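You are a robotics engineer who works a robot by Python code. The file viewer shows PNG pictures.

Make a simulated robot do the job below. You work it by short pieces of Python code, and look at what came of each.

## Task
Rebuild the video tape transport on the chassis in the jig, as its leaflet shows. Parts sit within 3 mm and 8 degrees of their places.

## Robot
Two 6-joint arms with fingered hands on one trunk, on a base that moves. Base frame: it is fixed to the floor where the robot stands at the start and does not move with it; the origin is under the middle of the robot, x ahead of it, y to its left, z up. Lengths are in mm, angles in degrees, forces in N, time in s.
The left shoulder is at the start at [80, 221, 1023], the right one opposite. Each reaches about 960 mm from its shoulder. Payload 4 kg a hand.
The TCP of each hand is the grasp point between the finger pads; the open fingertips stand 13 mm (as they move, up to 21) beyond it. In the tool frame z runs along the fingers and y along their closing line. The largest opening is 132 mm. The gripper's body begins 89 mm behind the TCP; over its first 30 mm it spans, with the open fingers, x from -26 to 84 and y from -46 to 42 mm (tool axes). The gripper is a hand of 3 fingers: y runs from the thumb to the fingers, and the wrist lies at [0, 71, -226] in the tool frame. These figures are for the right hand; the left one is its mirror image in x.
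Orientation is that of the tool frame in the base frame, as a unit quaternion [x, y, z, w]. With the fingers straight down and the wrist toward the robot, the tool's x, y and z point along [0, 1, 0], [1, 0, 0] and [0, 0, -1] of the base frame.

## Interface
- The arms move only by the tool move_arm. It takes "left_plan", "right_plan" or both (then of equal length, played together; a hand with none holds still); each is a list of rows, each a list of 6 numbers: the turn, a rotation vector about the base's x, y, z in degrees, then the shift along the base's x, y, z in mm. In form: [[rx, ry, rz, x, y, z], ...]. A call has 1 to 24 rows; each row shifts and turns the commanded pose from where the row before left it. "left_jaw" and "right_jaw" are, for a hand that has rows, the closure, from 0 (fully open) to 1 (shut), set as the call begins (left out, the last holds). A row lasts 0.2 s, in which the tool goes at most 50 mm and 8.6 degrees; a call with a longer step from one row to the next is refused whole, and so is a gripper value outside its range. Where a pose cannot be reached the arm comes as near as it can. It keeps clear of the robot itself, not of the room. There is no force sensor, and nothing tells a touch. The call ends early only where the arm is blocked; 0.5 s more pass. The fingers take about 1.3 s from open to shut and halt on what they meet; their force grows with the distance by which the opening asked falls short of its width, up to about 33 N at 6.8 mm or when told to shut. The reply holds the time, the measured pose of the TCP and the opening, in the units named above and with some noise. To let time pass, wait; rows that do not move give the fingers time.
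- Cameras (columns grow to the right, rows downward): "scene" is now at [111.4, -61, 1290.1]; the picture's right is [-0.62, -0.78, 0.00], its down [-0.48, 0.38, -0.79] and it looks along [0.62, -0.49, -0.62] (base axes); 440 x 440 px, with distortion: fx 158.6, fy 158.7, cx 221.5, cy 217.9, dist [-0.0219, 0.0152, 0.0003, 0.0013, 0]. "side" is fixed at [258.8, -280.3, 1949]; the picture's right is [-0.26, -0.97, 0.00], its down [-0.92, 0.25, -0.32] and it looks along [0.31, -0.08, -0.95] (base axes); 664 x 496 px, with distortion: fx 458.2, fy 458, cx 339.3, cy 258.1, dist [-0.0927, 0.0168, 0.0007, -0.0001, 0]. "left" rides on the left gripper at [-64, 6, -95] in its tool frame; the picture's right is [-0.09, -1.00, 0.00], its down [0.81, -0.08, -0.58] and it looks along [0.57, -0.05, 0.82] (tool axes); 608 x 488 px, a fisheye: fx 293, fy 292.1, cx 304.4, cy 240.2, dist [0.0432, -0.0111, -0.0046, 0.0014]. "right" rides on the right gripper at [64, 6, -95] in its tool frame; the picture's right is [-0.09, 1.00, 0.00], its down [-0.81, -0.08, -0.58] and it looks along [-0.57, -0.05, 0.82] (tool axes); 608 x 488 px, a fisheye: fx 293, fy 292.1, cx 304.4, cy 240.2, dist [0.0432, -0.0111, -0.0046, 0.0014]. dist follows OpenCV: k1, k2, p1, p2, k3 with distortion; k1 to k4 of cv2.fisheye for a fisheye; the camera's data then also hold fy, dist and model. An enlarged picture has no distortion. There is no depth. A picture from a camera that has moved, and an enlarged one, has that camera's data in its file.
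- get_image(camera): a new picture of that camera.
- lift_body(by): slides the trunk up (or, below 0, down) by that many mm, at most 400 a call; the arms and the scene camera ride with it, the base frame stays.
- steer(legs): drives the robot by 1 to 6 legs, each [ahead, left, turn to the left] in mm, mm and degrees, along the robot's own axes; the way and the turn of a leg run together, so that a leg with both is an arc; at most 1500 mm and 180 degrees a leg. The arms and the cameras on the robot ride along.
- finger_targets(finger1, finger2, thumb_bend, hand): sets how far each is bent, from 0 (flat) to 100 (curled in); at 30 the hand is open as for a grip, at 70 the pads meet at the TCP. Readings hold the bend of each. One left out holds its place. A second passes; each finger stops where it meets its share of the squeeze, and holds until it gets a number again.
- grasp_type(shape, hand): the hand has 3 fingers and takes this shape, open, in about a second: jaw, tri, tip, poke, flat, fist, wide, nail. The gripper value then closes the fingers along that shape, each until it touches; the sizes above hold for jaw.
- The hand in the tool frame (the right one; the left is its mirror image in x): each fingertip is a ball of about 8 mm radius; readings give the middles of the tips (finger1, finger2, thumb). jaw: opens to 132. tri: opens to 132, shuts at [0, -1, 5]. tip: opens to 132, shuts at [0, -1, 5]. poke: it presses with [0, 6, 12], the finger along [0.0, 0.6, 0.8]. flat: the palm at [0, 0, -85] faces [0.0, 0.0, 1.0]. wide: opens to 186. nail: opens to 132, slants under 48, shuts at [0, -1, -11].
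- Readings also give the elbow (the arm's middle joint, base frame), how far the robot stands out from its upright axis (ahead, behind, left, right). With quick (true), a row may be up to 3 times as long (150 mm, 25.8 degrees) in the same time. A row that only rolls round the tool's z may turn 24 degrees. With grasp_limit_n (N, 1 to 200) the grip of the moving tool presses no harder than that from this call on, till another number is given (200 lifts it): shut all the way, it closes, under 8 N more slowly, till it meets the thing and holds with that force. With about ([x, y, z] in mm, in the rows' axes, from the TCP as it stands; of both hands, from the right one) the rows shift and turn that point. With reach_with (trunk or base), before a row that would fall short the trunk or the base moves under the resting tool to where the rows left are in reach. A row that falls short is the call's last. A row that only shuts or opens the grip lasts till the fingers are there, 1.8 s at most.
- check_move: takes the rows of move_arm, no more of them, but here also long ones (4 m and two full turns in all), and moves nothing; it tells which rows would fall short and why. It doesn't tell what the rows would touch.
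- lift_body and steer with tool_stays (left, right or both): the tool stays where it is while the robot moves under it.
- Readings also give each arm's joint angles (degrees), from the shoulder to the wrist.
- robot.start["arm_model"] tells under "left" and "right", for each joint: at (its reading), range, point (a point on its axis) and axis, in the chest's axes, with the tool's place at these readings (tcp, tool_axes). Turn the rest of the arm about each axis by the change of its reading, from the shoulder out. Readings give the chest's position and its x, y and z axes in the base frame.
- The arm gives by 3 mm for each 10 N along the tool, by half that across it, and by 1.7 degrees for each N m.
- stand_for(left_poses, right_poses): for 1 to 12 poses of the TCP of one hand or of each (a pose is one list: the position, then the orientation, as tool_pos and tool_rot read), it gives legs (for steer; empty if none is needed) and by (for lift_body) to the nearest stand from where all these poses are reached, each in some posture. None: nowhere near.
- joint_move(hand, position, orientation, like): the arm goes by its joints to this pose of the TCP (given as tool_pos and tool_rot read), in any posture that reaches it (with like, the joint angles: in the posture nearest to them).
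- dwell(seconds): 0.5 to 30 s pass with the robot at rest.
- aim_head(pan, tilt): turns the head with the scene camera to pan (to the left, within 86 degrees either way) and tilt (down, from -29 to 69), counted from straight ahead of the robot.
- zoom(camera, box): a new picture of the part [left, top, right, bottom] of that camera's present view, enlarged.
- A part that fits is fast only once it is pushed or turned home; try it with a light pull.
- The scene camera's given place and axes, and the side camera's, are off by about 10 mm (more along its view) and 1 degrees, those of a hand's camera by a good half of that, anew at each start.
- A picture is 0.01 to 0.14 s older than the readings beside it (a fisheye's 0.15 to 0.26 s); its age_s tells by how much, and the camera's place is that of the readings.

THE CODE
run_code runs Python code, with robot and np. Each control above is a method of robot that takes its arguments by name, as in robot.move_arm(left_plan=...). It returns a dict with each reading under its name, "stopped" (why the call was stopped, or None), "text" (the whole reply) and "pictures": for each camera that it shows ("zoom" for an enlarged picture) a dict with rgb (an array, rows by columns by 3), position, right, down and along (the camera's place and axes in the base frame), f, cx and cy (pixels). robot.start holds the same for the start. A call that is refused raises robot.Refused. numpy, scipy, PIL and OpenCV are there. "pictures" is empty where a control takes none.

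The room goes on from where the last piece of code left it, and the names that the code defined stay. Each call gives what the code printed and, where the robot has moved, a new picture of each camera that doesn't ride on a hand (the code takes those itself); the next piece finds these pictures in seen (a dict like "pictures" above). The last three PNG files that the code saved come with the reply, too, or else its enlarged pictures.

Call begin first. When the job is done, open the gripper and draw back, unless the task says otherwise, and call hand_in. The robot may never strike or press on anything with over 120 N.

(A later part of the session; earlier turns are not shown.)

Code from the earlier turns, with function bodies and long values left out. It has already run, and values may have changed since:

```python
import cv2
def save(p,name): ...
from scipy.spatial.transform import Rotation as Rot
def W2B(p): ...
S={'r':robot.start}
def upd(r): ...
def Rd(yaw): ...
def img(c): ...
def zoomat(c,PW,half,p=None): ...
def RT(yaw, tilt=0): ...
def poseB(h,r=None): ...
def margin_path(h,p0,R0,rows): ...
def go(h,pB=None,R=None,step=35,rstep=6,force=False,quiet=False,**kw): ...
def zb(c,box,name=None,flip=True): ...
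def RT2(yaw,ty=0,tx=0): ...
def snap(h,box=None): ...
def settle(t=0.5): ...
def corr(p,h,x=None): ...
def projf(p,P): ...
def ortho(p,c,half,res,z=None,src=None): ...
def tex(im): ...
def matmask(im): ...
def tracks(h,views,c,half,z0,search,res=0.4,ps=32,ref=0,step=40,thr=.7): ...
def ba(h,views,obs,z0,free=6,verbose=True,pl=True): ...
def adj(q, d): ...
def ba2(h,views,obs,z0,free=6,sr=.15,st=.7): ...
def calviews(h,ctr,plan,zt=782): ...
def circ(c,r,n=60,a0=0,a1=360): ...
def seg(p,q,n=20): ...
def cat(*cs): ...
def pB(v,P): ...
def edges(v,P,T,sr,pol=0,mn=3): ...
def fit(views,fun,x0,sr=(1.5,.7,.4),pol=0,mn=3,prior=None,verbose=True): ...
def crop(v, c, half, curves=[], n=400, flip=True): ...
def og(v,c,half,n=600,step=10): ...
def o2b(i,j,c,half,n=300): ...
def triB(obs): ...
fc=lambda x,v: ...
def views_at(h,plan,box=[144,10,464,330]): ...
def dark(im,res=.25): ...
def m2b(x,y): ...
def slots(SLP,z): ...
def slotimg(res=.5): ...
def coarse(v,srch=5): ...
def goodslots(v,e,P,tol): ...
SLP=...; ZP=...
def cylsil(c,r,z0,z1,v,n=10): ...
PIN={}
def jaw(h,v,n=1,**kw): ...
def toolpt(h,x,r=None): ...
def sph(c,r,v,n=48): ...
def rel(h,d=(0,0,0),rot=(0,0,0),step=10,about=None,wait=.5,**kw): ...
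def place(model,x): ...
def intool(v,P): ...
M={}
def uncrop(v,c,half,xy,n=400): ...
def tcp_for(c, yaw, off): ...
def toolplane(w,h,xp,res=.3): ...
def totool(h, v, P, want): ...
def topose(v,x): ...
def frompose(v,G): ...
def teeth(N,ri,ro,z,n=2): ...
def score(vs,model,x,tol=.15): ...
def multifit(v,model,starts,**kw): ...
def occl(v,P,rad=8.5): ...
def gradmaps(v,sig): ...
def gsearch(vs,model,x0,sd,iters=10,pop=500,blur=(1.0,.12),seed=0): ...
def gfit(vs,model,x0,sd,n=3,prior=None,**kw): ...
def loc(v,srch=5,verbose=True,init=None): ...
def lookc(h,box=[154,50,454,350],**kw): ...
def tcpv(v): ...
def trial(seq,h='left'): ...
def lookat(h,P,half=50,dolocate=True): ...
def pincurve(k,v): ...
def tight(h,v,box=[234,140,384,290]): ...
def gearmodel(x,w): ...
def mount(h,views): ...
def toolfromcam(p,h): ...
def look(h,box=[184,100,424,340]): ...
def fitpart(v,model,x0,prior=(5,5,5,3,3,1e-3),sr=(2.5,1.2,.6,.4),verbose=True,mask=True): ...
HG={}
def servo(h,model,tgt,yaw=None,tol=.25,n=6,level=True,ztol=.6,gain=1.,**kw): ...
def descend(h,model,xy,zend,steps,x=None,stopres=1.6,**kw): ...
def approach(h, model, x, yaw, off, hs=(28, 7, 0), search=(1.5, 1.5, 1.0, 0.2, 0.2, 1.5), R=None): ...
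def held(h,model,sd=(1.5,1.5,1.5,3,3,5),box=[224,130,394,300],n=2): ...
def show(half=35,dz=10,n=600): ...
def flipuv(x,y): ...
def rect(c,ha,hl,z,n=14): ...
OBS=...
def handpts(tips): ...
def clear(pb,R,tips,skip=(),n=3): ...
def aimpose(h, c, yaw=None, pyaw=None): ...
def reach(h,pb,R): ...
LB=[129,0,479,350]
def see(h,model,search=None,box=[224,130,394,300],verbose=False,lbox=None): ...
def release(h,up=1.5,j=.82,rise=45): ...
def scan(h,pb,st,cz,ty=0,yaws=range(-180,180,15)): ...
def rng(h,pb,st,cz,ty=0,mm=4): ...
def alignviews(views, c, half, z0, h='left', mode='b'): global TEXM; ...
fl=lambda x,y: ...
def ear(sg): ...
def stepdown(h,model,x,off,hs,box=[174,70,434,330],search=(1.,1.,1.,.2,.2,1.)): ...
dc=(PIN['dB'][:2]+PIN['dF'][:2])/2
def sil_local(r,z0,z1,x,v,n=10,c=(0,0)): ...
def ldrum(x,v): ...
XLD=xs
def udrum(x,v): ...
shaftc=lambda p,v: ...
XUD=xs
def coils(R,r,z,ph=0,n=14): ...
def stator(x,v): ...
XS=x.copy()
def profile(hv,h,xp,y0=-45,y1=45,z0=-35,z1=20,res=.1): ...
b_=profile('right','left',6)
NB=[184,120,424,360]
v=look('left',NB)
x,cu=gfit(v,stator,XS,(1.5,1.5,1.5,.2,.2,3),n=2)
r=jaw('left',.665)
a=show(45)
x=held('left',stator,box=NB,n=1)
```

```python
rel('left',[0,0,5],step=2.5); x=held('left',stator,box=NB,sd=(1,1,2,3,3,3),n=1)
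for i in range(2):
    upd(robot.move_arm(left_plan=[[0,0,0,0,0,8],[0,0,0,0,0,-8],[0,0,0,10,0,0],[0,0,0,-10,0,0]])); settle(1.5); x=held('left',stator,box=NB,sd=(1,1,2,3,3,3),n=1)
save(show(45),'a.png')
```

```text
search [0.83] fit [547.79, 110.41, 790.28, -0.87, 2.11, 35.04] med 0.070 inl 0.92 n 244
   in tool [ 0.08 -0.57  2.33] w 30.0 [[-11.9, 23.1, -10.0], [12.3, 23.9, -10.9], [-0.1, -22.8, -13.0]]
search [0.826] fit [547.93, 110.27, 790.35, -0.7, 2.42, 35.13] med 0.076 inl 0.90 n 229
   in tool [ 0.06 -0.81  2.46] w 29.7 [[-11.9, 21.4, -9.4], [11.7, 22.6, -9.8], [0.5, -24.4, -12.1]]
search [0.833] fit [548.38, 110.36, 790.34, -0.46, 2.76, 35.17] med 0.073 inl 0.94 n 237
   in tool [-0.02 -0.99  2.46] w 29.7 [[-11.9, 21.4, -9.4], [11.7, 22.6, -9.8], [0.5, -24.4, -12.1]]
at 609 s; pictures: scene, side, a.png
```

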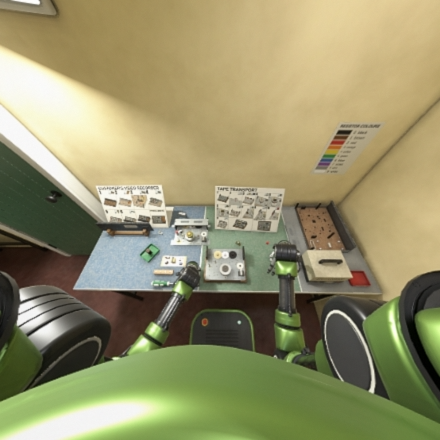

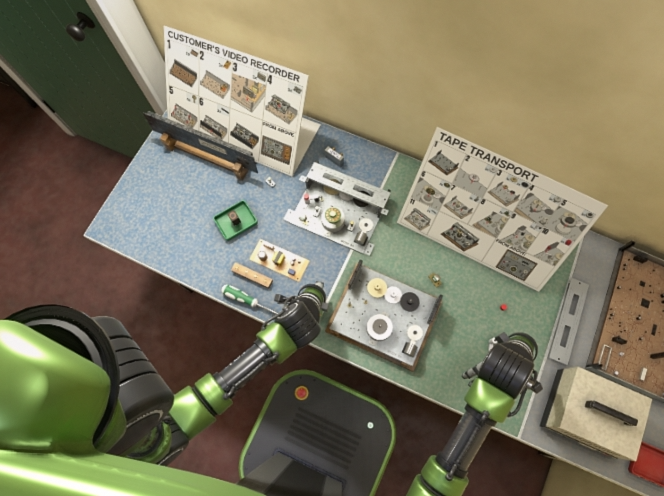

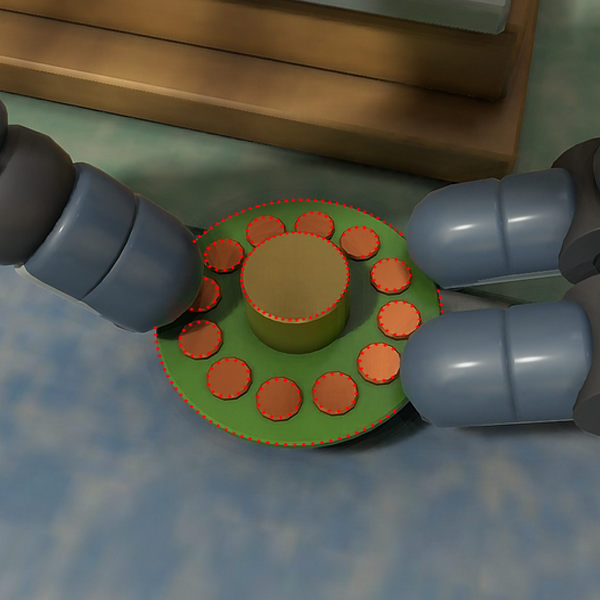

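```python
go('right',[615,-300,905],158)
go('left',poseB('left')[0]*[1,1,0]+[0,0,888],step=14); x=held('left',stator,box=NB,sd=(1,1,1,2,2,2),n=1)
sxy=(XUD[:2]+XLD[:2]+dc)/3
pb,R=aimpose('left',np.r_[sxy,864.5+14],-170)
go('left',[pb[0],pb[1],888],R,step=18); settle()
S['inl']=0
x=see('left',stator,search=(1,1,1,2,2,2),verbose=True,box=[214,160,394,340])
w=lookat('right',x[:3]-[0,0,5],50); w.pop('tips')
save(np.hstack([show(45),crop(w,x[:3]-[0,0,5],38,[place(M['stator'],x),cylsil(sxy,3,856,861,w,5),circ(np.r_[sxy,864.3],1.6,12),circ(np.r_[sxy,855.4],18)],n=600)]),'a.png')
```

```text
right at [ 614.9 -299.9  904.9] yaw 158.0 tilt 0.3 w 130.6 mg 12
left at [547.2 109.8 889.8] yaw -170.1 tilt 0.2 w 29.7 mg 27
search [0.825] fit [548.6, 109.75, 886.99, -0.18, 2.78, 35.21] med 0.055 inl 0.97 n 227
   in tool [ 0.23 -1.06  2.86] w 29.7 [[-11.9, 21.4, -9.4], [11.7, 22.6, -9.8], [0.5, -24.4, -12.1]]
left at [576.3 -57.6 887.5] yaw -170.0 tilt 2.3 w 29.8 mg 27
loc [-0.02, -0.0, 0.02, 0.19, 0.15, -3.5] slots 13 med 0.060
search [0.807, 0.807] fit [577.9, -57.25, 881.88, -2.22, -0.69, 35.36] med 0.049 inl 1.00 n 232
part [577.9, -57.25, 881.88, -2.22, -0.69, 35.36] slip [0.27, 0.17, -0.23] 2.4 deg inl 0.73 slots 13 w 29.8
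loc [-0.0, 0.0, 0.0, -1.38, -0.92, -1.06] slots 1 med 0.048
at 615 s; pictures: scene, side, a.png
```

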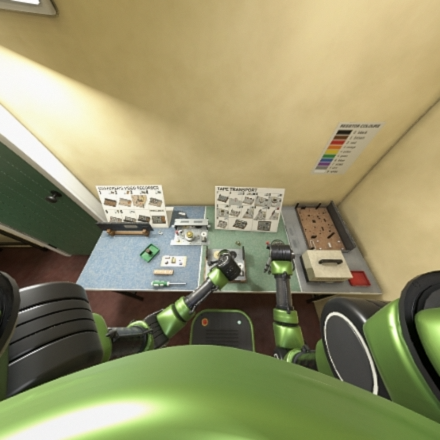

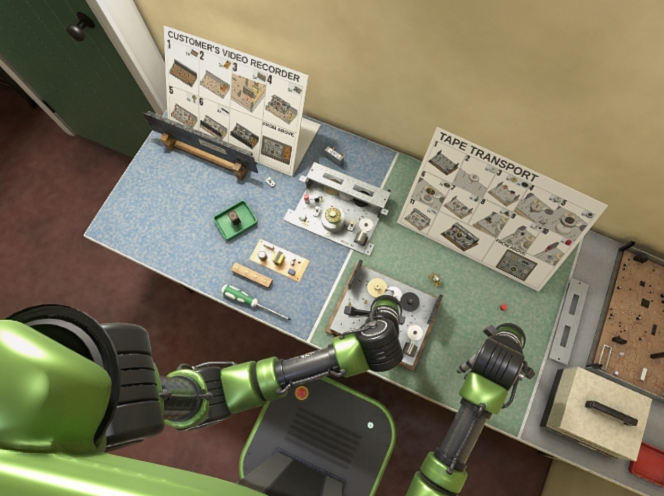

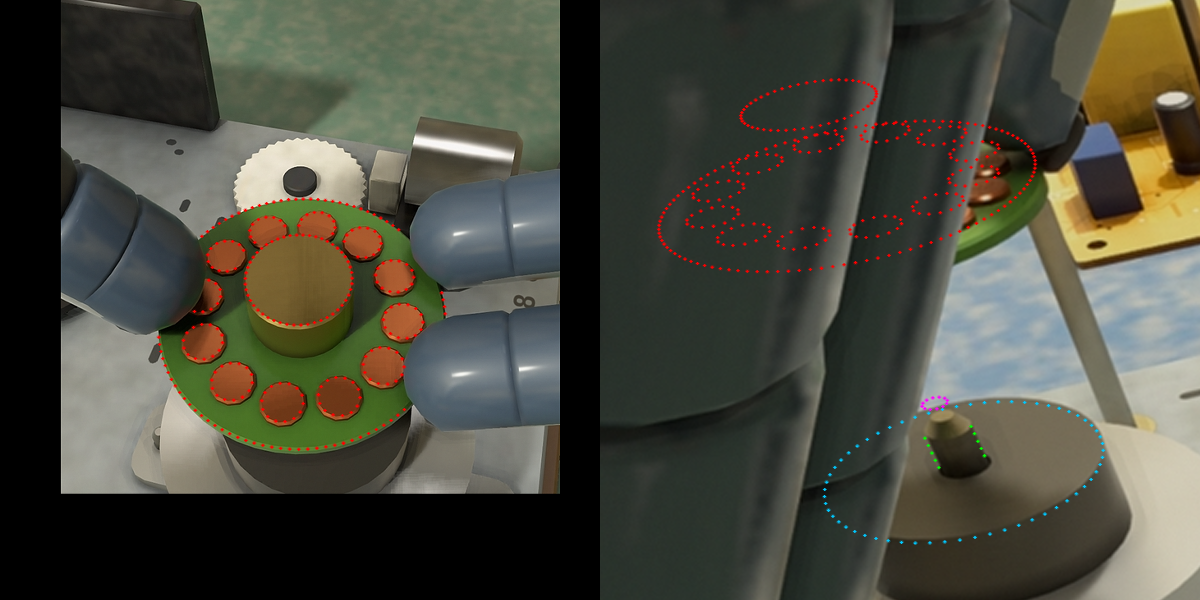

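```python
for pb_,yw in[((540,-265,905),160),((550,-275,905),160),((560,-280,905),158)]: print(reach('right',np.array(pb_,float),RT(yw)))
go('right',[545,-270,905],160); settle()
SB=[214,160,394,340]
x=see('left',stator,box=SB)
def sideloc(hv,P,half=45):
    z=lookat(hv,P,half); z.pop('tips'); return z
w=sideloc('right',x[:3]-[0,0,10],52)
save(crop(w,x[:3]-[0,0,10],42,[place(M['stator'],x),cylsil(sxy,3,856,861,w,5),circ(np.r_[sxy,864.3],1.6,12),circ(np.r_[sxy,855.4],18),slots(SLP,ZP)],n=900),'a.png')
```

```text
(20, array([  -5.,  -29.,    0.,  126.,  -18.,  -61., -152.]))
(17, array([  -2.,  -27.,    0.,  125.,  -16.,  -61., -155.]))
(18, array([  -1.,  -25.,    0.,  124.,  -17.,  -62., -154.]))
right at [ 546.7 -269.6  905.3] yaw 160.3 tilt 0.1 w 130.6 mg 14
part [577.75, -57.21, 881.97, -2.24, -0.72, 35.37] slip [0.0, -0.0, 0.01] 0.0 deg inl 0.74 slots 13 w 29.8
loc [-0.1, 0.03, 0.04, -0.49, -1.1, -2.01] slots 7 med 0.075
at 617 s; pictures: scene, side, a.png
```

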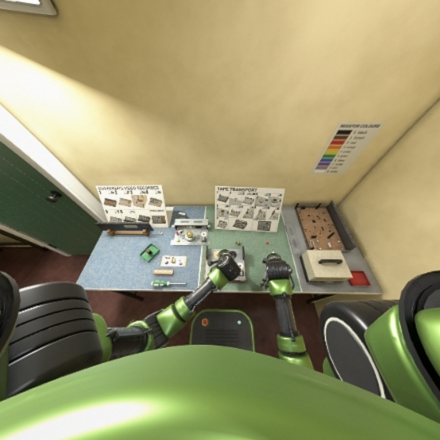

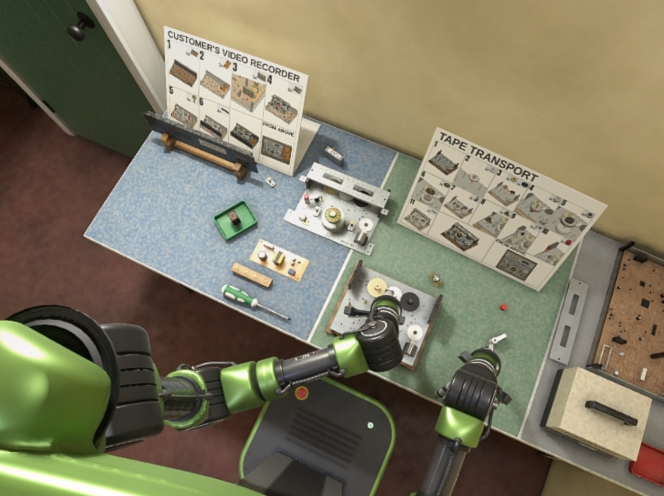

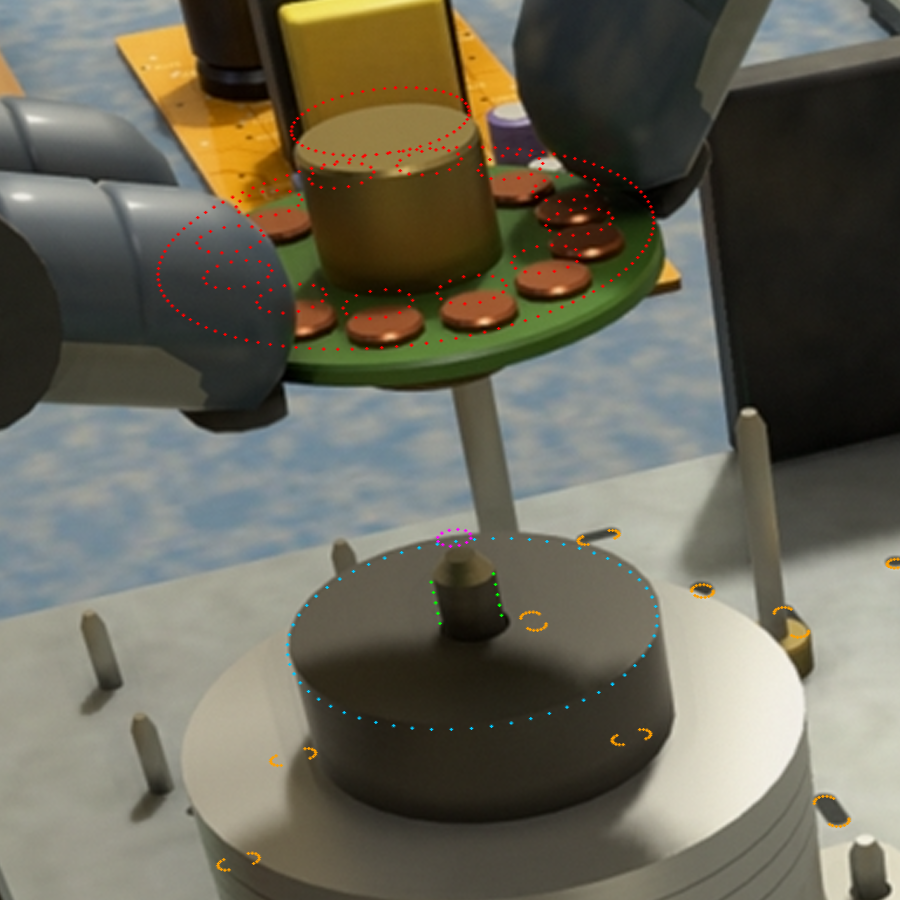

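```python
vt=S['last'][1]; ry=x[:3]+[0,0,8]-W2B(vt['position']); ry/=np.linalg.norm(ry)
mL=stator(x,vt); kL=~occl(vt,place(mL,x)[0]); mL=(mL[0][kL],mL[1][kL])
mR=stator(x,w); PR=place(mR,x)[0]; kR=(PR[:,0]>x[0]-9); mR=(mR[0][kR],mR[1][kR])
def jf(p,v):
    m=mL if v is vt else mR; return place((m[0]*p[6],m[1]),p[:6])
pj=fit([vt,w],jf,np.r_[x[:3]+ry*1.7,x[3:],1.013],sr=(.9,.6,.4,.3))
sf=fit([w],lambda p,v:cat(cylsil(p[:2],3,856.5,860.5,v,8),circ([p[0],p[1],p[2]],18)),[sxy[0],sxy[1],855.4],prior=[1,.3,1],sr=(.6,.4))
M['stator']=(M['stator'][0]*pj[6],M['stator'][1]); HG['left']=topose(vt,pj[:6])
a=crop(w,x[:3]-[0,0,10],42,[jf(pj,w)],n=600)
x=servo('left',stator,np.r_[sxy,863.5+7],n=1,box=SB)
x=servo('left',stator,np.r_[sxy,863.5+2.5],gain=.55,tol=.45,ztol=1.,n=4,box=SB)
w=sideloc('right',x[:3]-[0,0,3],45)
save(np.hstack([a,crop(w,x[:3]-[0,0,3],34,[place(stator(x,w),x),cylsil(sxy,3,856,861,w,5)],n=600)]),'a.png')
```

```text
fit [578.02, -57.93, 880.63, -2.06, -0.83, 35.46, 1.01] med 0.069 inl 0.89 n 366
fit [576.54, -58.12, 856.34] med 0.041 inl 0.97 n 61
part [578.03, -58.05, 880.47, -2.24, -0.7, 35.36] slip [0.12, 0.02, 0.15] 0.2 deg inl 0.74 slots 13 w 29.8
part [576.23, -58.04, 870.56, 0.16, 0.21, 35.38] slip [-0.11, -0.01, -0.18] 0.5 deg inl 0.64 slots 14 w 30.0
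part [576.23, -58.05, 870.56, 0.16, 0.21, 35.38] slip [0.0, -0.0, 0.0] 0.0 deg inl 0.64 slots 14 w 30.0
part [575.93, -57.31, 865.96, 0.16, 0.29, 35.36] slip [-0.04, 0.01, -0.03] 0.1 deg inl 0.68 slots 15 w 30.0
part [575.94, -57.32, 865.98, 0.16, 0.3, 35.35] slip [0.01, -0.0, 0.01] 0.0 deg inl 0.68 slots 15 w 30.0
part [576.74, -57.77, 865.54, 0.19, 0.34, 35.36] slip [0.0, 0.0, 0.01] 0.0 deg inl 0.68 slots 15 w 30.0
part [576.41, -57.14, 865.88, 0.19, 0.28, 35.36] slip [0.01, 0.0, 0.01] 0.0 deg inl 0.68 slots 15 w 30.0
loc [-0.05, 0.03, 0.07, -2.36, -0.15, -1.81] slots 7 med 0.071
at 622 s; pictures: scene, side, a.png
```

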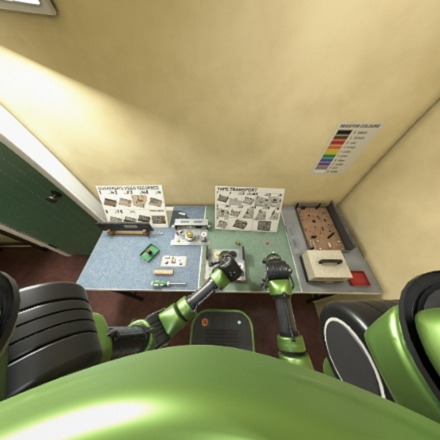

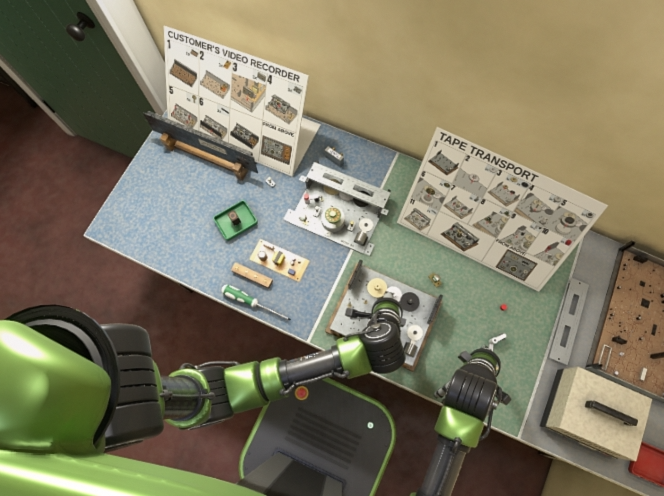

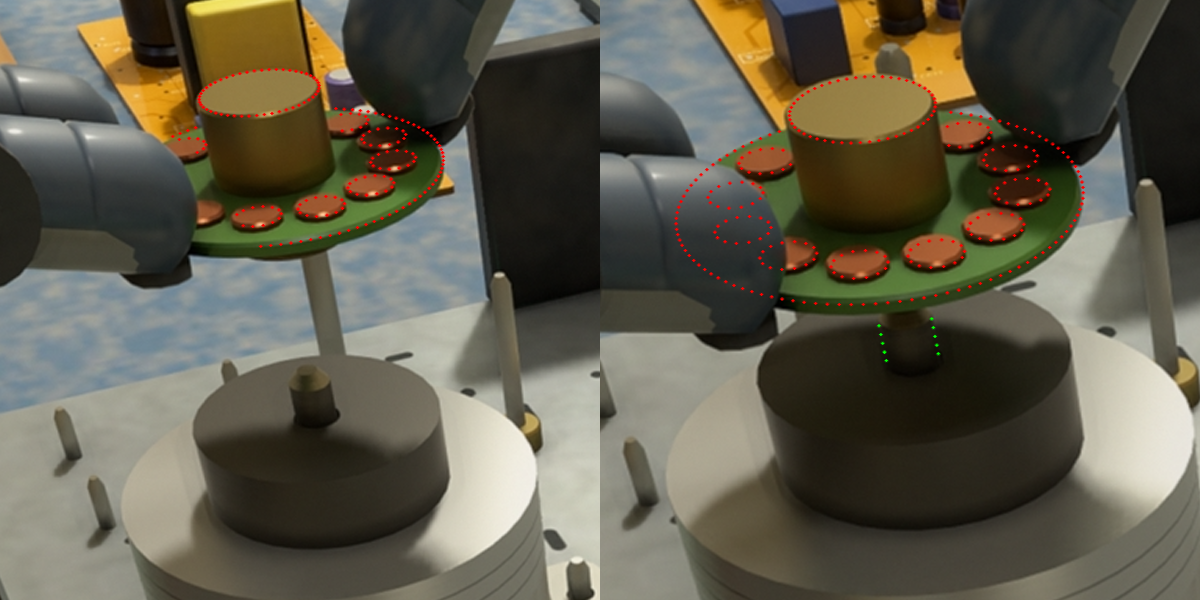

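```python
x=descend('left',stator,sxy,856.3-2,[2.5,2,2,2,1.5,1.5,1.5],x,box=SB,stopres=1.3)
w=sideloc('right',x[:3],45)
save(np.hstack([show(45),crop(w,x[:3],34,[],n=600)]),'a.png')
```

```text
part [576.8, -55.77, 863.18, 0.24, 0.5, 35.35] slip [-0.03, 0.01, -0.01] 0.1 deg inl 0.67 slots 16 w 30.0
   lag -0.19  off [0.36 1.51]
part [576.22, -56.35, 861.09, 0.28, 0.48, 35.34] slip [0.0, 0.0, 0.0] 0.0 deg inl 0.67 slots 16 w 30.0
   lag -0.28  off [-0.21  0.93]
part [576.5, -58.16, 859.1, 0.41, 0.54, 35.38] slip [-0.06, 0.01, -0.03] 0.2 deg inl 0.67 slots 16 w 30.0
   lag -0.28  off [ 0.07 -0.88]
part [576.84, -57.6, 856.88, 0.58, 0.15, 35.56] slip [-0.05, 0.11, -0.07] 0.4 deg inl 0.68 slots 17 w 30.4
   lag -0.50  off [ 0.4  -0.31]
part [576.78, -57.68, 856.88, 0.54, 0.13, 35.57] slip [-0.01, -0.07, -0.07] 0.0 deg inl 0.64 slots 17 w 30.4
   lag 1.01  off [ 0.35 -0.4 ]
part [576.77, -57.69, 856.89, 0.56, 0.06, 35.54] slip [-0.01, -0.09, -0.27] 0.1 deg inl 0.66 slots 16 w 30.3
   lag 2.51  off [ 0.34 -0.41]
   resistance
loc [-0.05, -0.02, 0.07, -2.6, -0.25, -1.68] slots 7 med 0.078
at 629 s; pictures: scene, side, a.png
```

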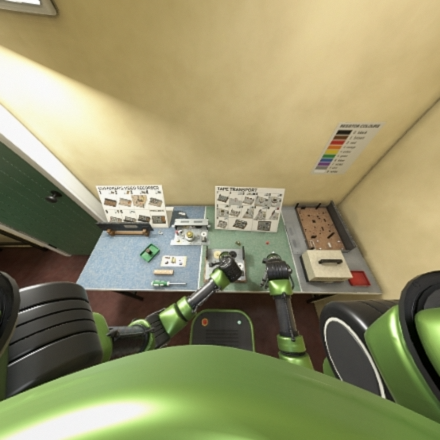

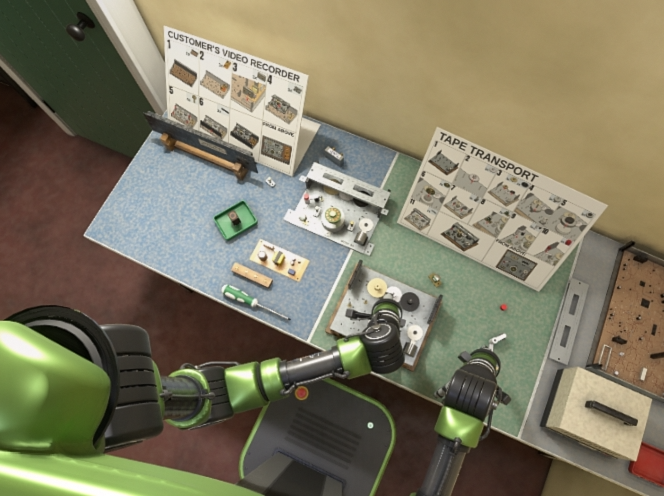

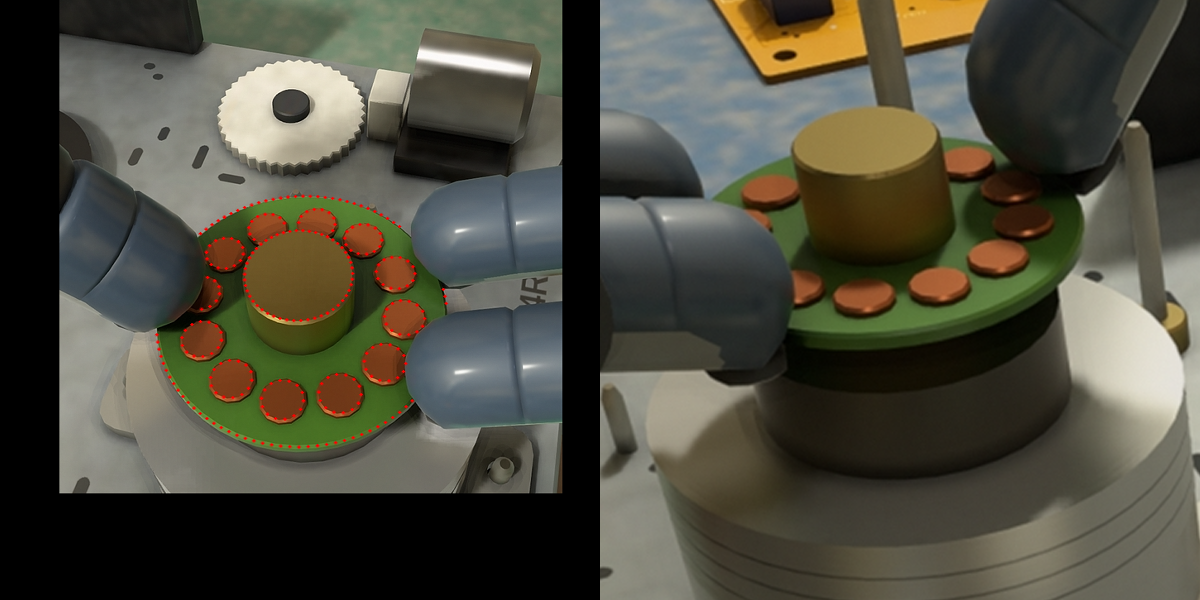

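```python
rel('left',[0,0,1.8],wait=0); rel('left',rot=[0,0,-5.4],about=x[:3]-tcpv(S['last'][1])); x=see('left',stator,box=SB,search=(.5,.5,.5,1,1,4))
jaw('left',.6); rel('left',[0,0,45],step=8)
v=lookc('left',LB); xs,cu=gfit(v,stator,x,(.5,.5,.5,1,1,4),n=1); XST=xs
w=sideloc('right',x[:3]-[0,0,15],55)
OBS['stator']=('c',dc,22,865.5); OBS['sthub']=('c',dc,8,874.5)
save(np.hstack([crop(v,x[:3],50,[cu],n=600),crop(w,x[:3]-[0,0,15],48,[],n=600)]),'a.png')
```

```text
search [0.804, 0.804] fit [576.39, -57.18, 856.79, 0.43, 0.05, 32.2] med 0.056 inl 1.00 n 244
part [576.39, -57.18, 856.79, 0.43, 0.05, 32.2] slip [-0.45, -0.08, 0.07] 1.7 deg inl 0.68 slots 15 w 30.7
loc [-0.01, 0.0, 0.03, 0.57, 0.48, -2.44] slots 19 med 0.049
search [0.928] fit [576.37, -57.29, 856.49, 0.14, 0.16, 32.24] med 0.059 inl 0.87 n 331
loc [-0.08, 0.04, 0.08, -2.33, -0.14, -1.56] slots 8 med 0.068
at 635 s; pictures: scene, side, a.png
```

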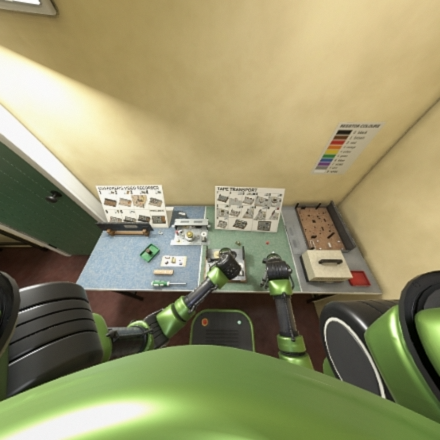

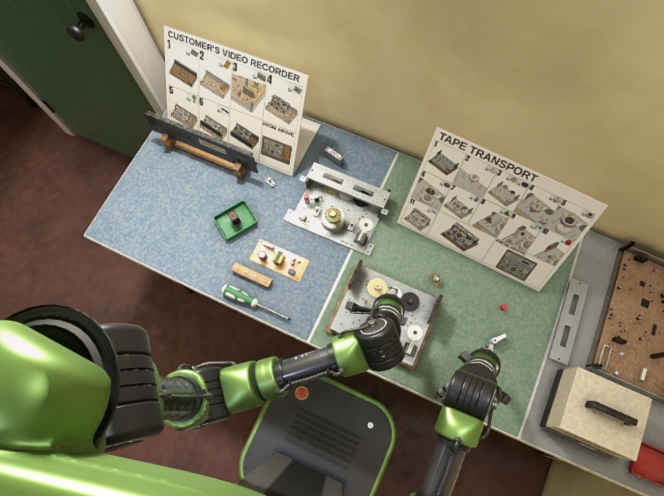

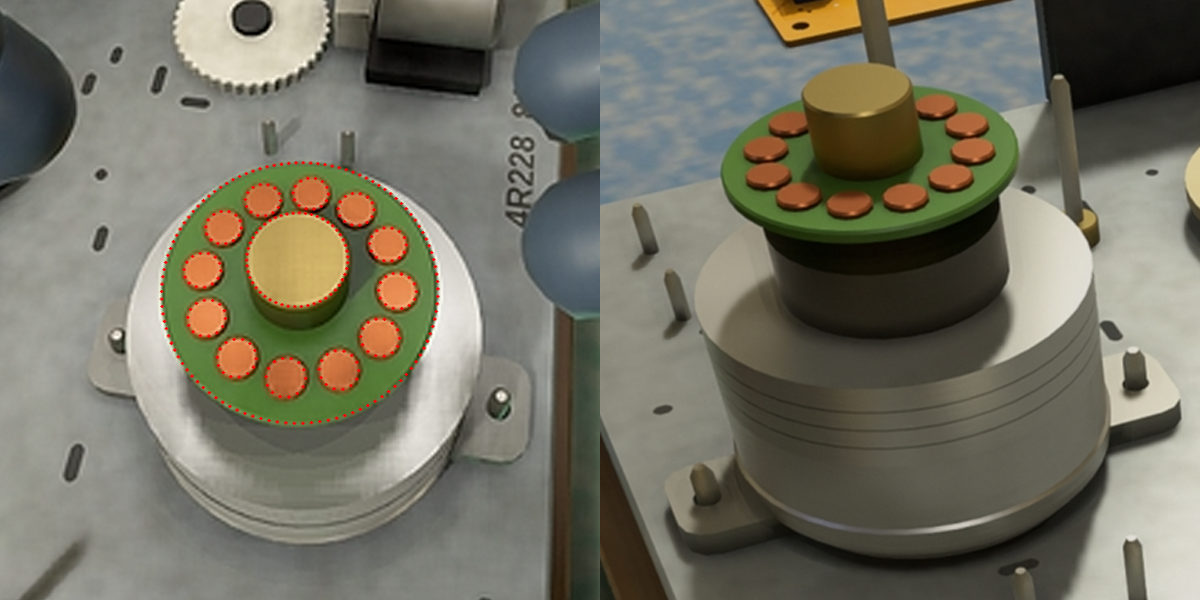

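```python
go('left',poseB('left')[0]*[1,1,0]+[0,0,930]); go('left',[620,200,930],-140); upd(robot.grasp_type(shape='jaw',hand='left'))
GV=[]
for pb,yaw in [((600,-330,880),125),((640,-365,865),100),((590,-375,860),95),((640,-320,865),150),((680,-350,870),120),((665,-390,860),140),((720,-330,870),105),((650,-290,860),90)]:
    try: go('right',pb,yaw)
    except RuntimeError as e: print(e); continue
    settle(); GV.append(look('right',[164,30,444,310]))
GA=alignviews(GV,(660,-330),95,781.5,'right','g')
save(np.vstack([np.hstack([og(GA[k],(650,-352,790),60,400,20) for k in(0,1,2)]),np.hstack([og(GA[k],(650,-352,790),60,400,20) for k in(3,4,5)])]),'a.png')
```

```text
left at [574.2 -55.1 929.9] yaw -175.2 tilt 2.5 w 52.9 mg 35
left at [618.6 198.7 929.4] yaw -140.4 tilt 0.1 w 52.9 mg 28
right at [ 601.3 -327.6  881.4] yaw 124.9 tilt 0.2 w 130.6 mg 23
right at [ 639.1 -367.2  863.6] yaw 100.4 tilt 0.2 w 130.6 mg 31
right at [ 589.9 -376.2  859.2] yaw 94.9 tilt 0.3 w 130.6 mg 30
right at [ 640.1 -320.   866.8] yaw 149.9 tilt 0.1 w 130.6 mg 21
right at [ 679.5 -348.4  868.5] yaw 120.0 tilt 0.2 w 130.6 mg 28
right at [ 666.1 -391.6  860. ] yaw 139.6 tilt 0.0 w 130.6 mg 22
right at [ 719.9 -329.   871.6] yaw 105.0 tilt 0.3 w 130.6 mg 31
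right at [ 651.1 -288.5  859.1] yaw 90.2 tilt 0.1 w 130.6 mg 18
align 4870 0.028313046513354104 [[-0.1, -0.6, -0.5], [0.4, 0.8, -0.5], [0.3, 1.1, -0.9], [-0.2, -1.4, -0.0], [-1.1, 0.3, -0.8], [0.6, 0.1, -0.8], [-0.1, -0.2, 0.3], [0.2, -0.1, -0.4]]
at 656 s; pictures: scene, side, a.png
```

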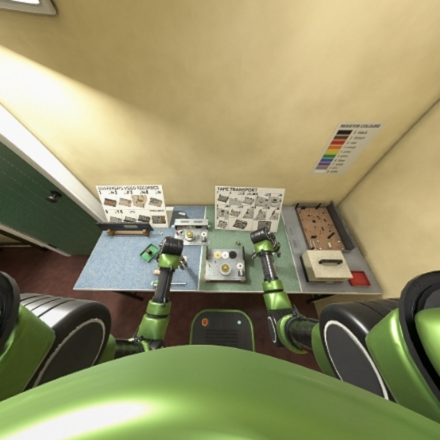

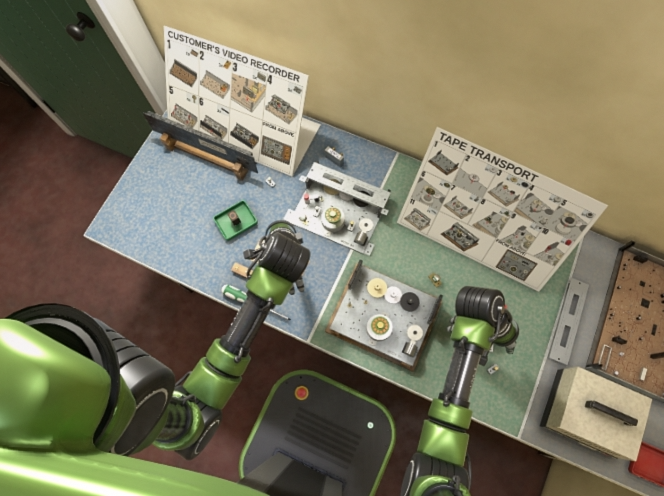

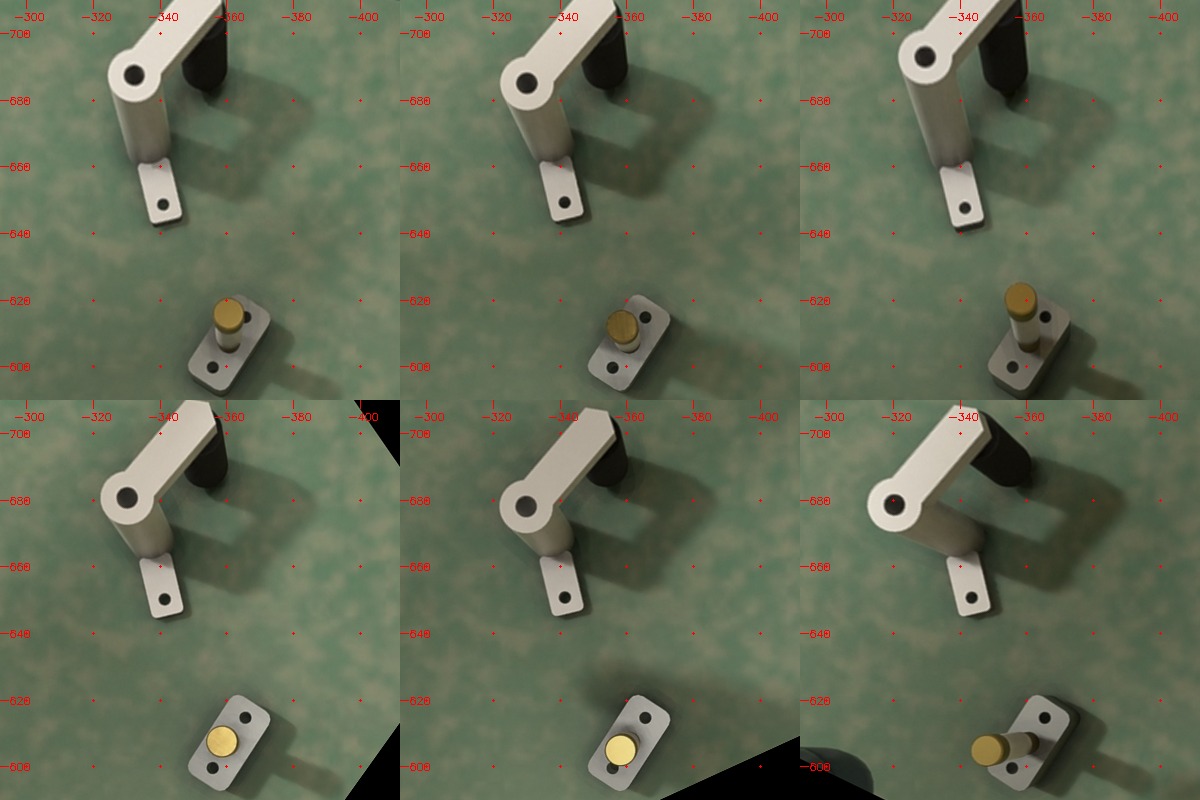

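```python
vs=GA[:6]
ha=fit(vs,fc,[599.7,-355.7,789.8,1.8],pol=1); hb=fit([GA[k] for k in(1,2,3,4,5)],fc,[614.7,-365.6,789.8,1.8],pol=1)
gc=(ha[:3]+hb[:3])/2; gy=np.degrees(np.arctan2(*(hb-ha)[[1,0]])); print('guide',gc,gy,np.linalg.norm(hb[:2]-ha[:2]))
def rrect(hx,hy,z,r=2.5,n=10):
    return cat(seg([hx,-hy+r,z],[hx,hy-r,z],n//2+1),seg([hx-r,hy,z],[-hx+r,hy,z],n),seg([-hx,hy-r,z],[-hx,-hy+r,z],n//2+1),seg([-hx+r,-hy,z],[hx-r,-hy,z],n))
xg=np.r_[gc[:2],781.5,0,0,gy]
gb=fit(vs,lambda p,v:place(rrect(p[0],p[1],gc[2]-781.5),xg),[13.5,7.5],sr=(1,.6,.4))
gt=fit(vs,fc,[gc[0],gc[1],811,4],sr=(2,1,.5,.3))
gp_=fit([GA[k] for k in(0,2,5)],lambda p,v:cylsil(gc[:2],p[0],795,803,v),[3.5],sr=(.8,.4))
pt,e=triB([(GA[k],pB(GA[k],o2b(i,j,(650,-352,790),60,400))) for k,(i,j) in {0:(134,75),2:(125,57),4:(126,106),5:(94,104)}.items()])
ph_=fit(GA,fc,np.r_[pt,2.8],pol=1); pb_=fit(GA,fc,np.r_[ph_[:3],7],sr=(1,.5,.3)); ptl=fit(GA[:7],fc,[649.5,-341.3,785.5,1.8],pol=1,sr=(2,1,.5,.3))
print('pinch tail dist',np.linalg.norm(ptl[:2]-ph_[:2]),'heading',np.degrees(np.arctan2(*(ptl-ph_)[[1,0]])))
save(np.vstack([np.hstack([crop(GA[k],gc+[0,0,8],25,[fc(ha,0),fc(hb,0),fc(gt,0),place(rrect(*gb,gc[2]-781.5),xg)],n=400) for k in(2,5,7)]),np.hstack([crop(GA[k],ph_[:3]-[0,5,15],38,[fc(ph_,0),fc(pb_,0),fc(ptl,0)],n=400) for k in(2,5,7)])]),'a.png')
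```

```text
fit [599.6, -355.86, 790.49, 1.74] med 0.027 inl 0.98 n 359
fit [614.65, -365.64, 790.42, 1.74] med 0.029 inl 1.00 n 300
guide [ 607.12 -360.75  790.45] -33.02340416342957 17.957116055197872
fit [13.99, 7.03] med 0.025 inl 0.98 n 179
fit [607.12, -360.74, 813.13, 3.79] med 0.053 inl 0.85 n 344
fit [3.74] med 0.328 inl 0.28 n 53
fit [671.07, -335.71, 811.42, 2.72] med 0.041 inl 1.00 n 480
fit [671.07, -335.73, 811.43, 7.0] med 0.022 inl 0.95 n 374
fit [651.69, -340.35, 784.47, 1.78] med 0.036 inl 1.00 n 420
pinch tail dist 19.919576701940294 heading -166.54889342920555
at 656 s; pictures: a.png
```

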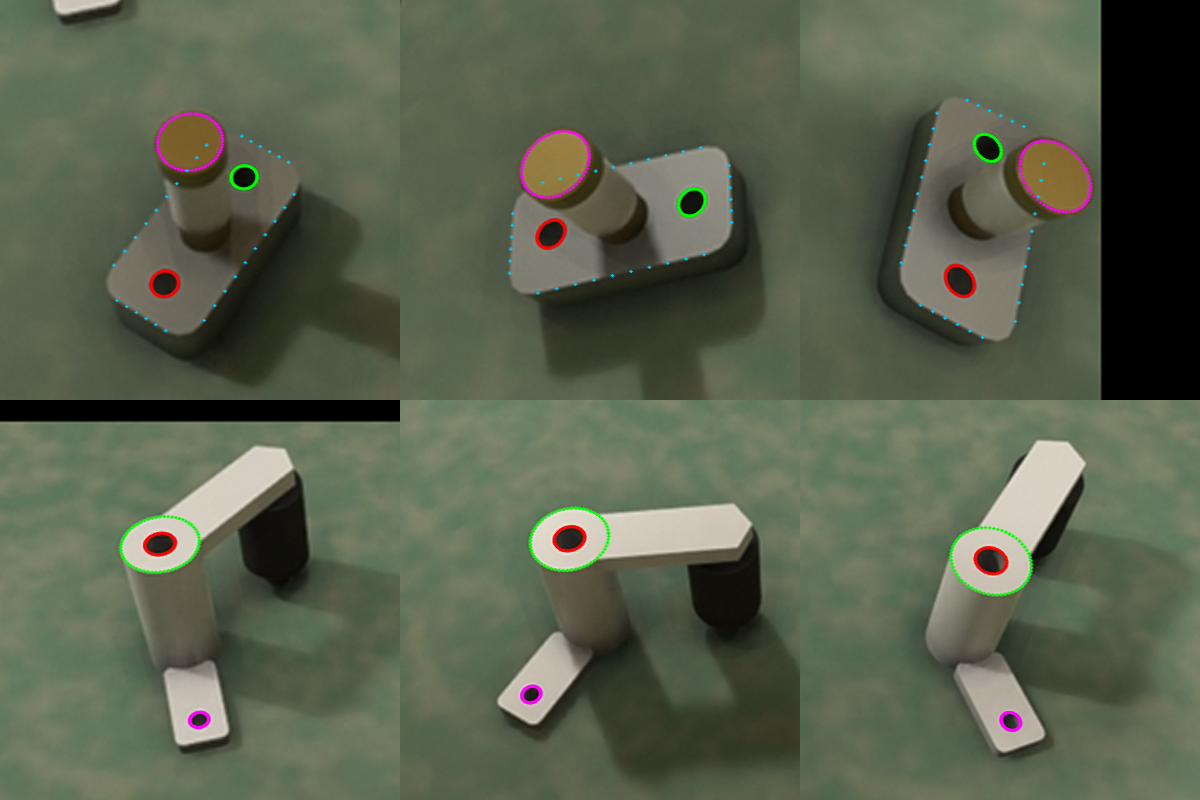

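```python
go('right',[607,-355,870],145)
def ft(h,f1=None,f2=None,th=None):
    kw={k:float(v) for k,v in dict(finger1=f1,finger2=f2,thumb_bend=th).items() if v is not None}
    r=upd(robot.finger_targets(hand=h,**kw)); print('   tips',r[h+'_fingertips'],r[h+'_bend']); return r
jaw('right',.5,grasp_limit_n=6)
ft('right',32,64,64); tipsR=S['r']['right_fingertips']
gR=(PIN['gR1'][:2]+PIN['gR2'][:2])/2; gL=(PIN['gL1'][:2]+PIN['gL2'][:2])/2
for yaw in range(140,215,10):
    R=RT(yaw); pb=np.r_[gR,ZP]-W2B(R.apply([-6,0,30])); print('R',yaw,clear(pb,R,tipsR,('gR1','gR2'),2),reach('right',pb,R)[0],reach('right',pb+[0,0,70],R)[0])
tipsL=[[-t[0],t[1],t[2]] for t in tipsR]
for yaw in range(-210,-135,10):
    R=RT(yaw); pb=np.r_[gL,ZP]-W2B(R.apply([6,0,30])); print('L',yaw,clear(pb,R,tipsL,('gL1','gL2'),2),reach('left',pb,R)[0],reach('left',pb+[0,0,70],R)[0])
GM=cat(rrect(14,7.02,9,2.5,16),circ([9,0,9],1.76,20),circ([-9,0,9],1.76,20))
def guide(x,v):
    P=place(GM,x)[0]; o=W2B(v['position']); k=np.ones(len(P),bool); R=Rot.from_rotvec(np.radians([x[3],x[4],0]))
    for zz in np.arange(11,32.1,2):
        c=x[:3]+R.apply([0,0,zz]); d=P-o; d/=np.linalg.norm(d,axis=1,keepdims=True); k&=np.linalg.norm(np.cross(c-o,d),axis=1)>4.4
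    return cat((GM[0][k],GM[1][k]),circ([0,0,31.63],3.8,36))
settle(); v=look('right'); x,cu=gfit(v,guide,xg,(1.5,1.5,1.5,.2,.2,2),n=1); S['last']=(v,v,x,cu)
save(crop(v,x[:3]+[0,0,30],60,[cu],n=600),'a.png')
```

```text
right at [ 607.3 -356.3  870.3] yaw 145.0 tilt 0.2 w 130.6 mg 19
   tips [[11.7, 55.6, 6.6], [-12.0, 27.1, 6.2], [-0.7, -22.4, 4.8]] [41.0, 58.0, 63.0]
R 140 [(-9.4, 'ldrum'), (-3.5, 'stator')] 33 24
R 150 [(-5.1, 'ldrum'), (3.2, 'worm')] 40 30
R 160 [(0.5, 'ldrum'), (3.5, 'worm')] 42 31
R 170 [(4.7, 'worm'), (5.4, 'ldrum')] 41 30
R 180 [(6.8, 'worm'), (7.5, 'motor')] 29 24
R 190 [(3.2, 'motor'), (9.7, 'worm')] 15 11
R 200 [(-2.3, 'motor'), (12.8, 'worm')] -1 -2
R 210 [(-9.0, 'motor'), (14.4, 'plate')] 1 0
L -210 [(4.9, 'h1'), (6.8, 'h2')] -7 -7
L -200 [(3.9, 'capstan'), (6.6, 'h1')] 9 6
L -190 [(1.4, 'capstan'), (9.9, 'h2')] 23 19
L -180 [(1.3, 'capstan'), (10.1, 'ldrum')] 36 31
L -170 [(3.8, 'capstan'), (5.2, 'ldrum')] 45 33
L -160 [(0.4, 'ldrum'), (7.8, 'capstan')] 42 33
L -150 [(-5.3, 'ldrum'), (3.6, 'stator')] 36 26
L -140 [(-9.4, 'ldrum'), (-3.7, 'stator')] 29 20
search [0.971] fit [606.08, -361.04, 782.58, -0.17, 0.21, -33.1] med 0.021 inl 1.00 n 125
at 663 s; pictures: scene, side, a.png
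```

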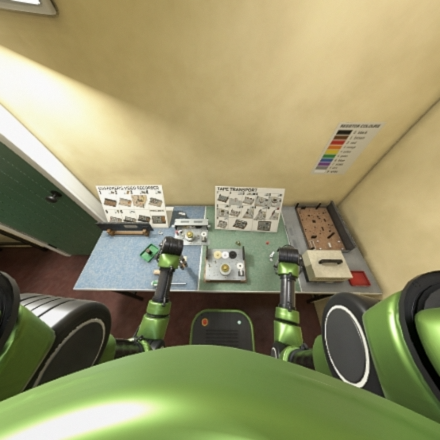

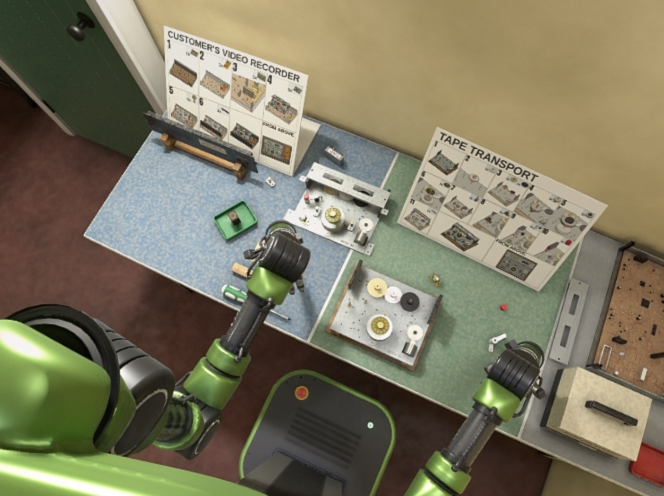

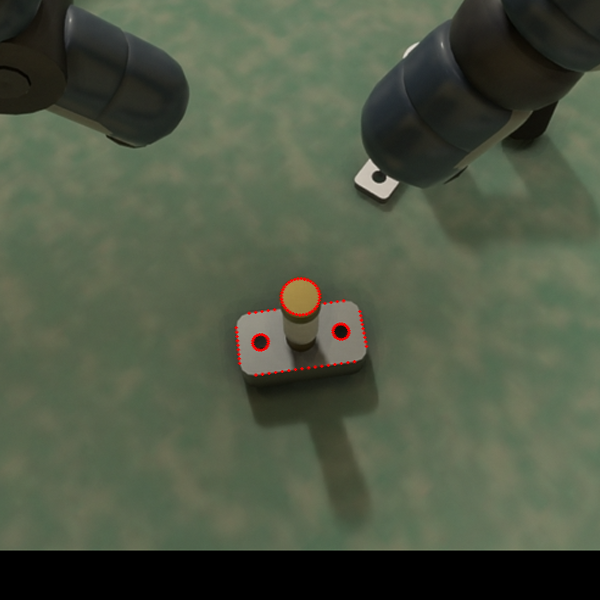

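```python
r=settle(1.5); print(r['right_fingertips'],r['right_bend'])
for a_,b2,c in[(32,64,64),(20,70,66),(10,80,68),(20,85,70),(30,80,72),(30,90,74),(30,100,76),(20,72,65)]:
    print(a_,b2,c,end=''); ft('right',a_,b2,c)
```

```text
[[12.1, 68.7, 5.9], [-12.2, 18.3, 5.4], [0.2, -20.2, 3.8]] [34.0, 64.0, 63.0]
32 64 64   tips [[13.0, 70.6, 5.6], [-12.2, 18.3, 5.4], [0.2, -20.2, 3.8]] [32.0, 64.0, 63.0]
20 70 66   tips [[12.4, 82.2, 1.2], [-11.4, 8.3, 5.7], [-0.1, -15.9, 3.7]] [22.0, 70.0, 66.0]
10 80 68   tips [[12.7, 93.5, -6.9], [-12.2, -0.3, -0.9], [-0.1, -13.2, 3.9]] [10.0, 75.0, 67.0]
20 85 70   tips [[12.1, 85.4, -0.3], [-12.9, -3.9, -2.3], [-0.2, -10.5, 4.2]] [19.0, 76.0, 69.0]
30 80 72   tips [[11.7, 77.7, 3.9], [-12.9, -1.3, -1.8], [-0.3, -8.4, 4.3]] [26.0, 76.0, 69.0]
30 90 74   tips [[12.3, 75.6, 5.1], [-12.9, -1.3, -1.8], [0.2, -7.6, 3.4]] [29.0, 76.0, 71.0]
30 100 76   tips [[12.3, 75.6, 5.1], [-12.2, -1.0, -1.6], [0.1, -6.2, 3.8]] [29.0, 75.0, 72.0]
20 72 65   tips [[12.2, 83.7, -0.2], [-12.0, 4.1, 2.1], [0.2, -17.1, 4.3]] [20.0, 73.0, 65.0]
at 673 s; pictures: scene, side
```

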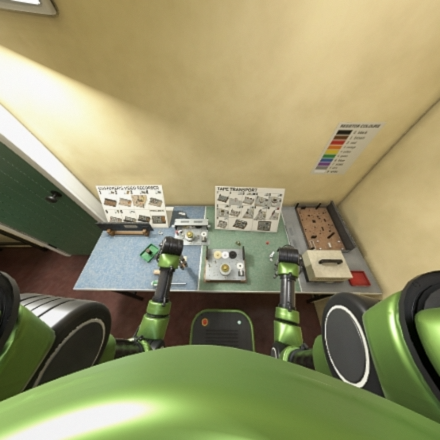

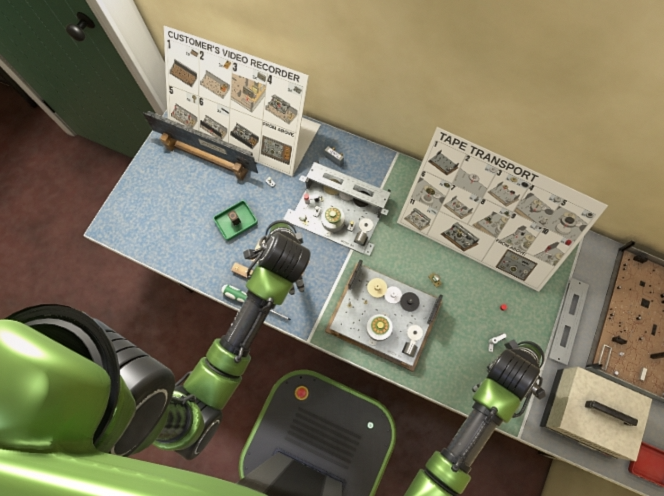

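```python
ft('right',32,65,65.5); r=settle(1.5); print(r['right_fingertips'])
go('right',tcp_for(x[:3],147,[-6,0,55]),147); settle()
GB=[214,110,394,290]
v=look('right',GB); x,cu=gfit(v,guide,x,(1.5,1.5,1.5,.2,.2,2),n=1); S['last']=(v,v,x,cu)
x=stepdown('right',guide,x,[-6,0,30],[12,0],box=GB)
save(show(30,15),'a.png')
```

```text
tips [[12.3, 76.8, 4.4], [-12.6, 16.9, 4.7], [0.2, -17.1, 4.3]] [27.0, 66.0, 65.0]
[[12.3, 76.8, 4.4], [-12.6, 16.9, 4.7], [0.2, -17.1, 4.3]]
right at [ 602.3 -364.3  836.7] yaw 146.8 tilt 0.2 w 79.6 mg 15
search [0.975] fit [606.34, -360.67, 782.14, -0.22, 0.29, -32.9] med 0.027 inl 1.00 n 125
search [0.972] fit [606.68, -359.68, 782.18, -0.36, 0.36, -32.97] med 0.025 inl 1.00 n 125
   in tool [-6.62  0.37 42.52]
search [0.904] fit [605.74, -359.4, 783.5, -0.32, 0.22, -33.06] med 0.026 inl 1.00 n 108
   in tool [-6.51 -0.3  30.07]
at 680 s; pictures: scene, side, a.png
```

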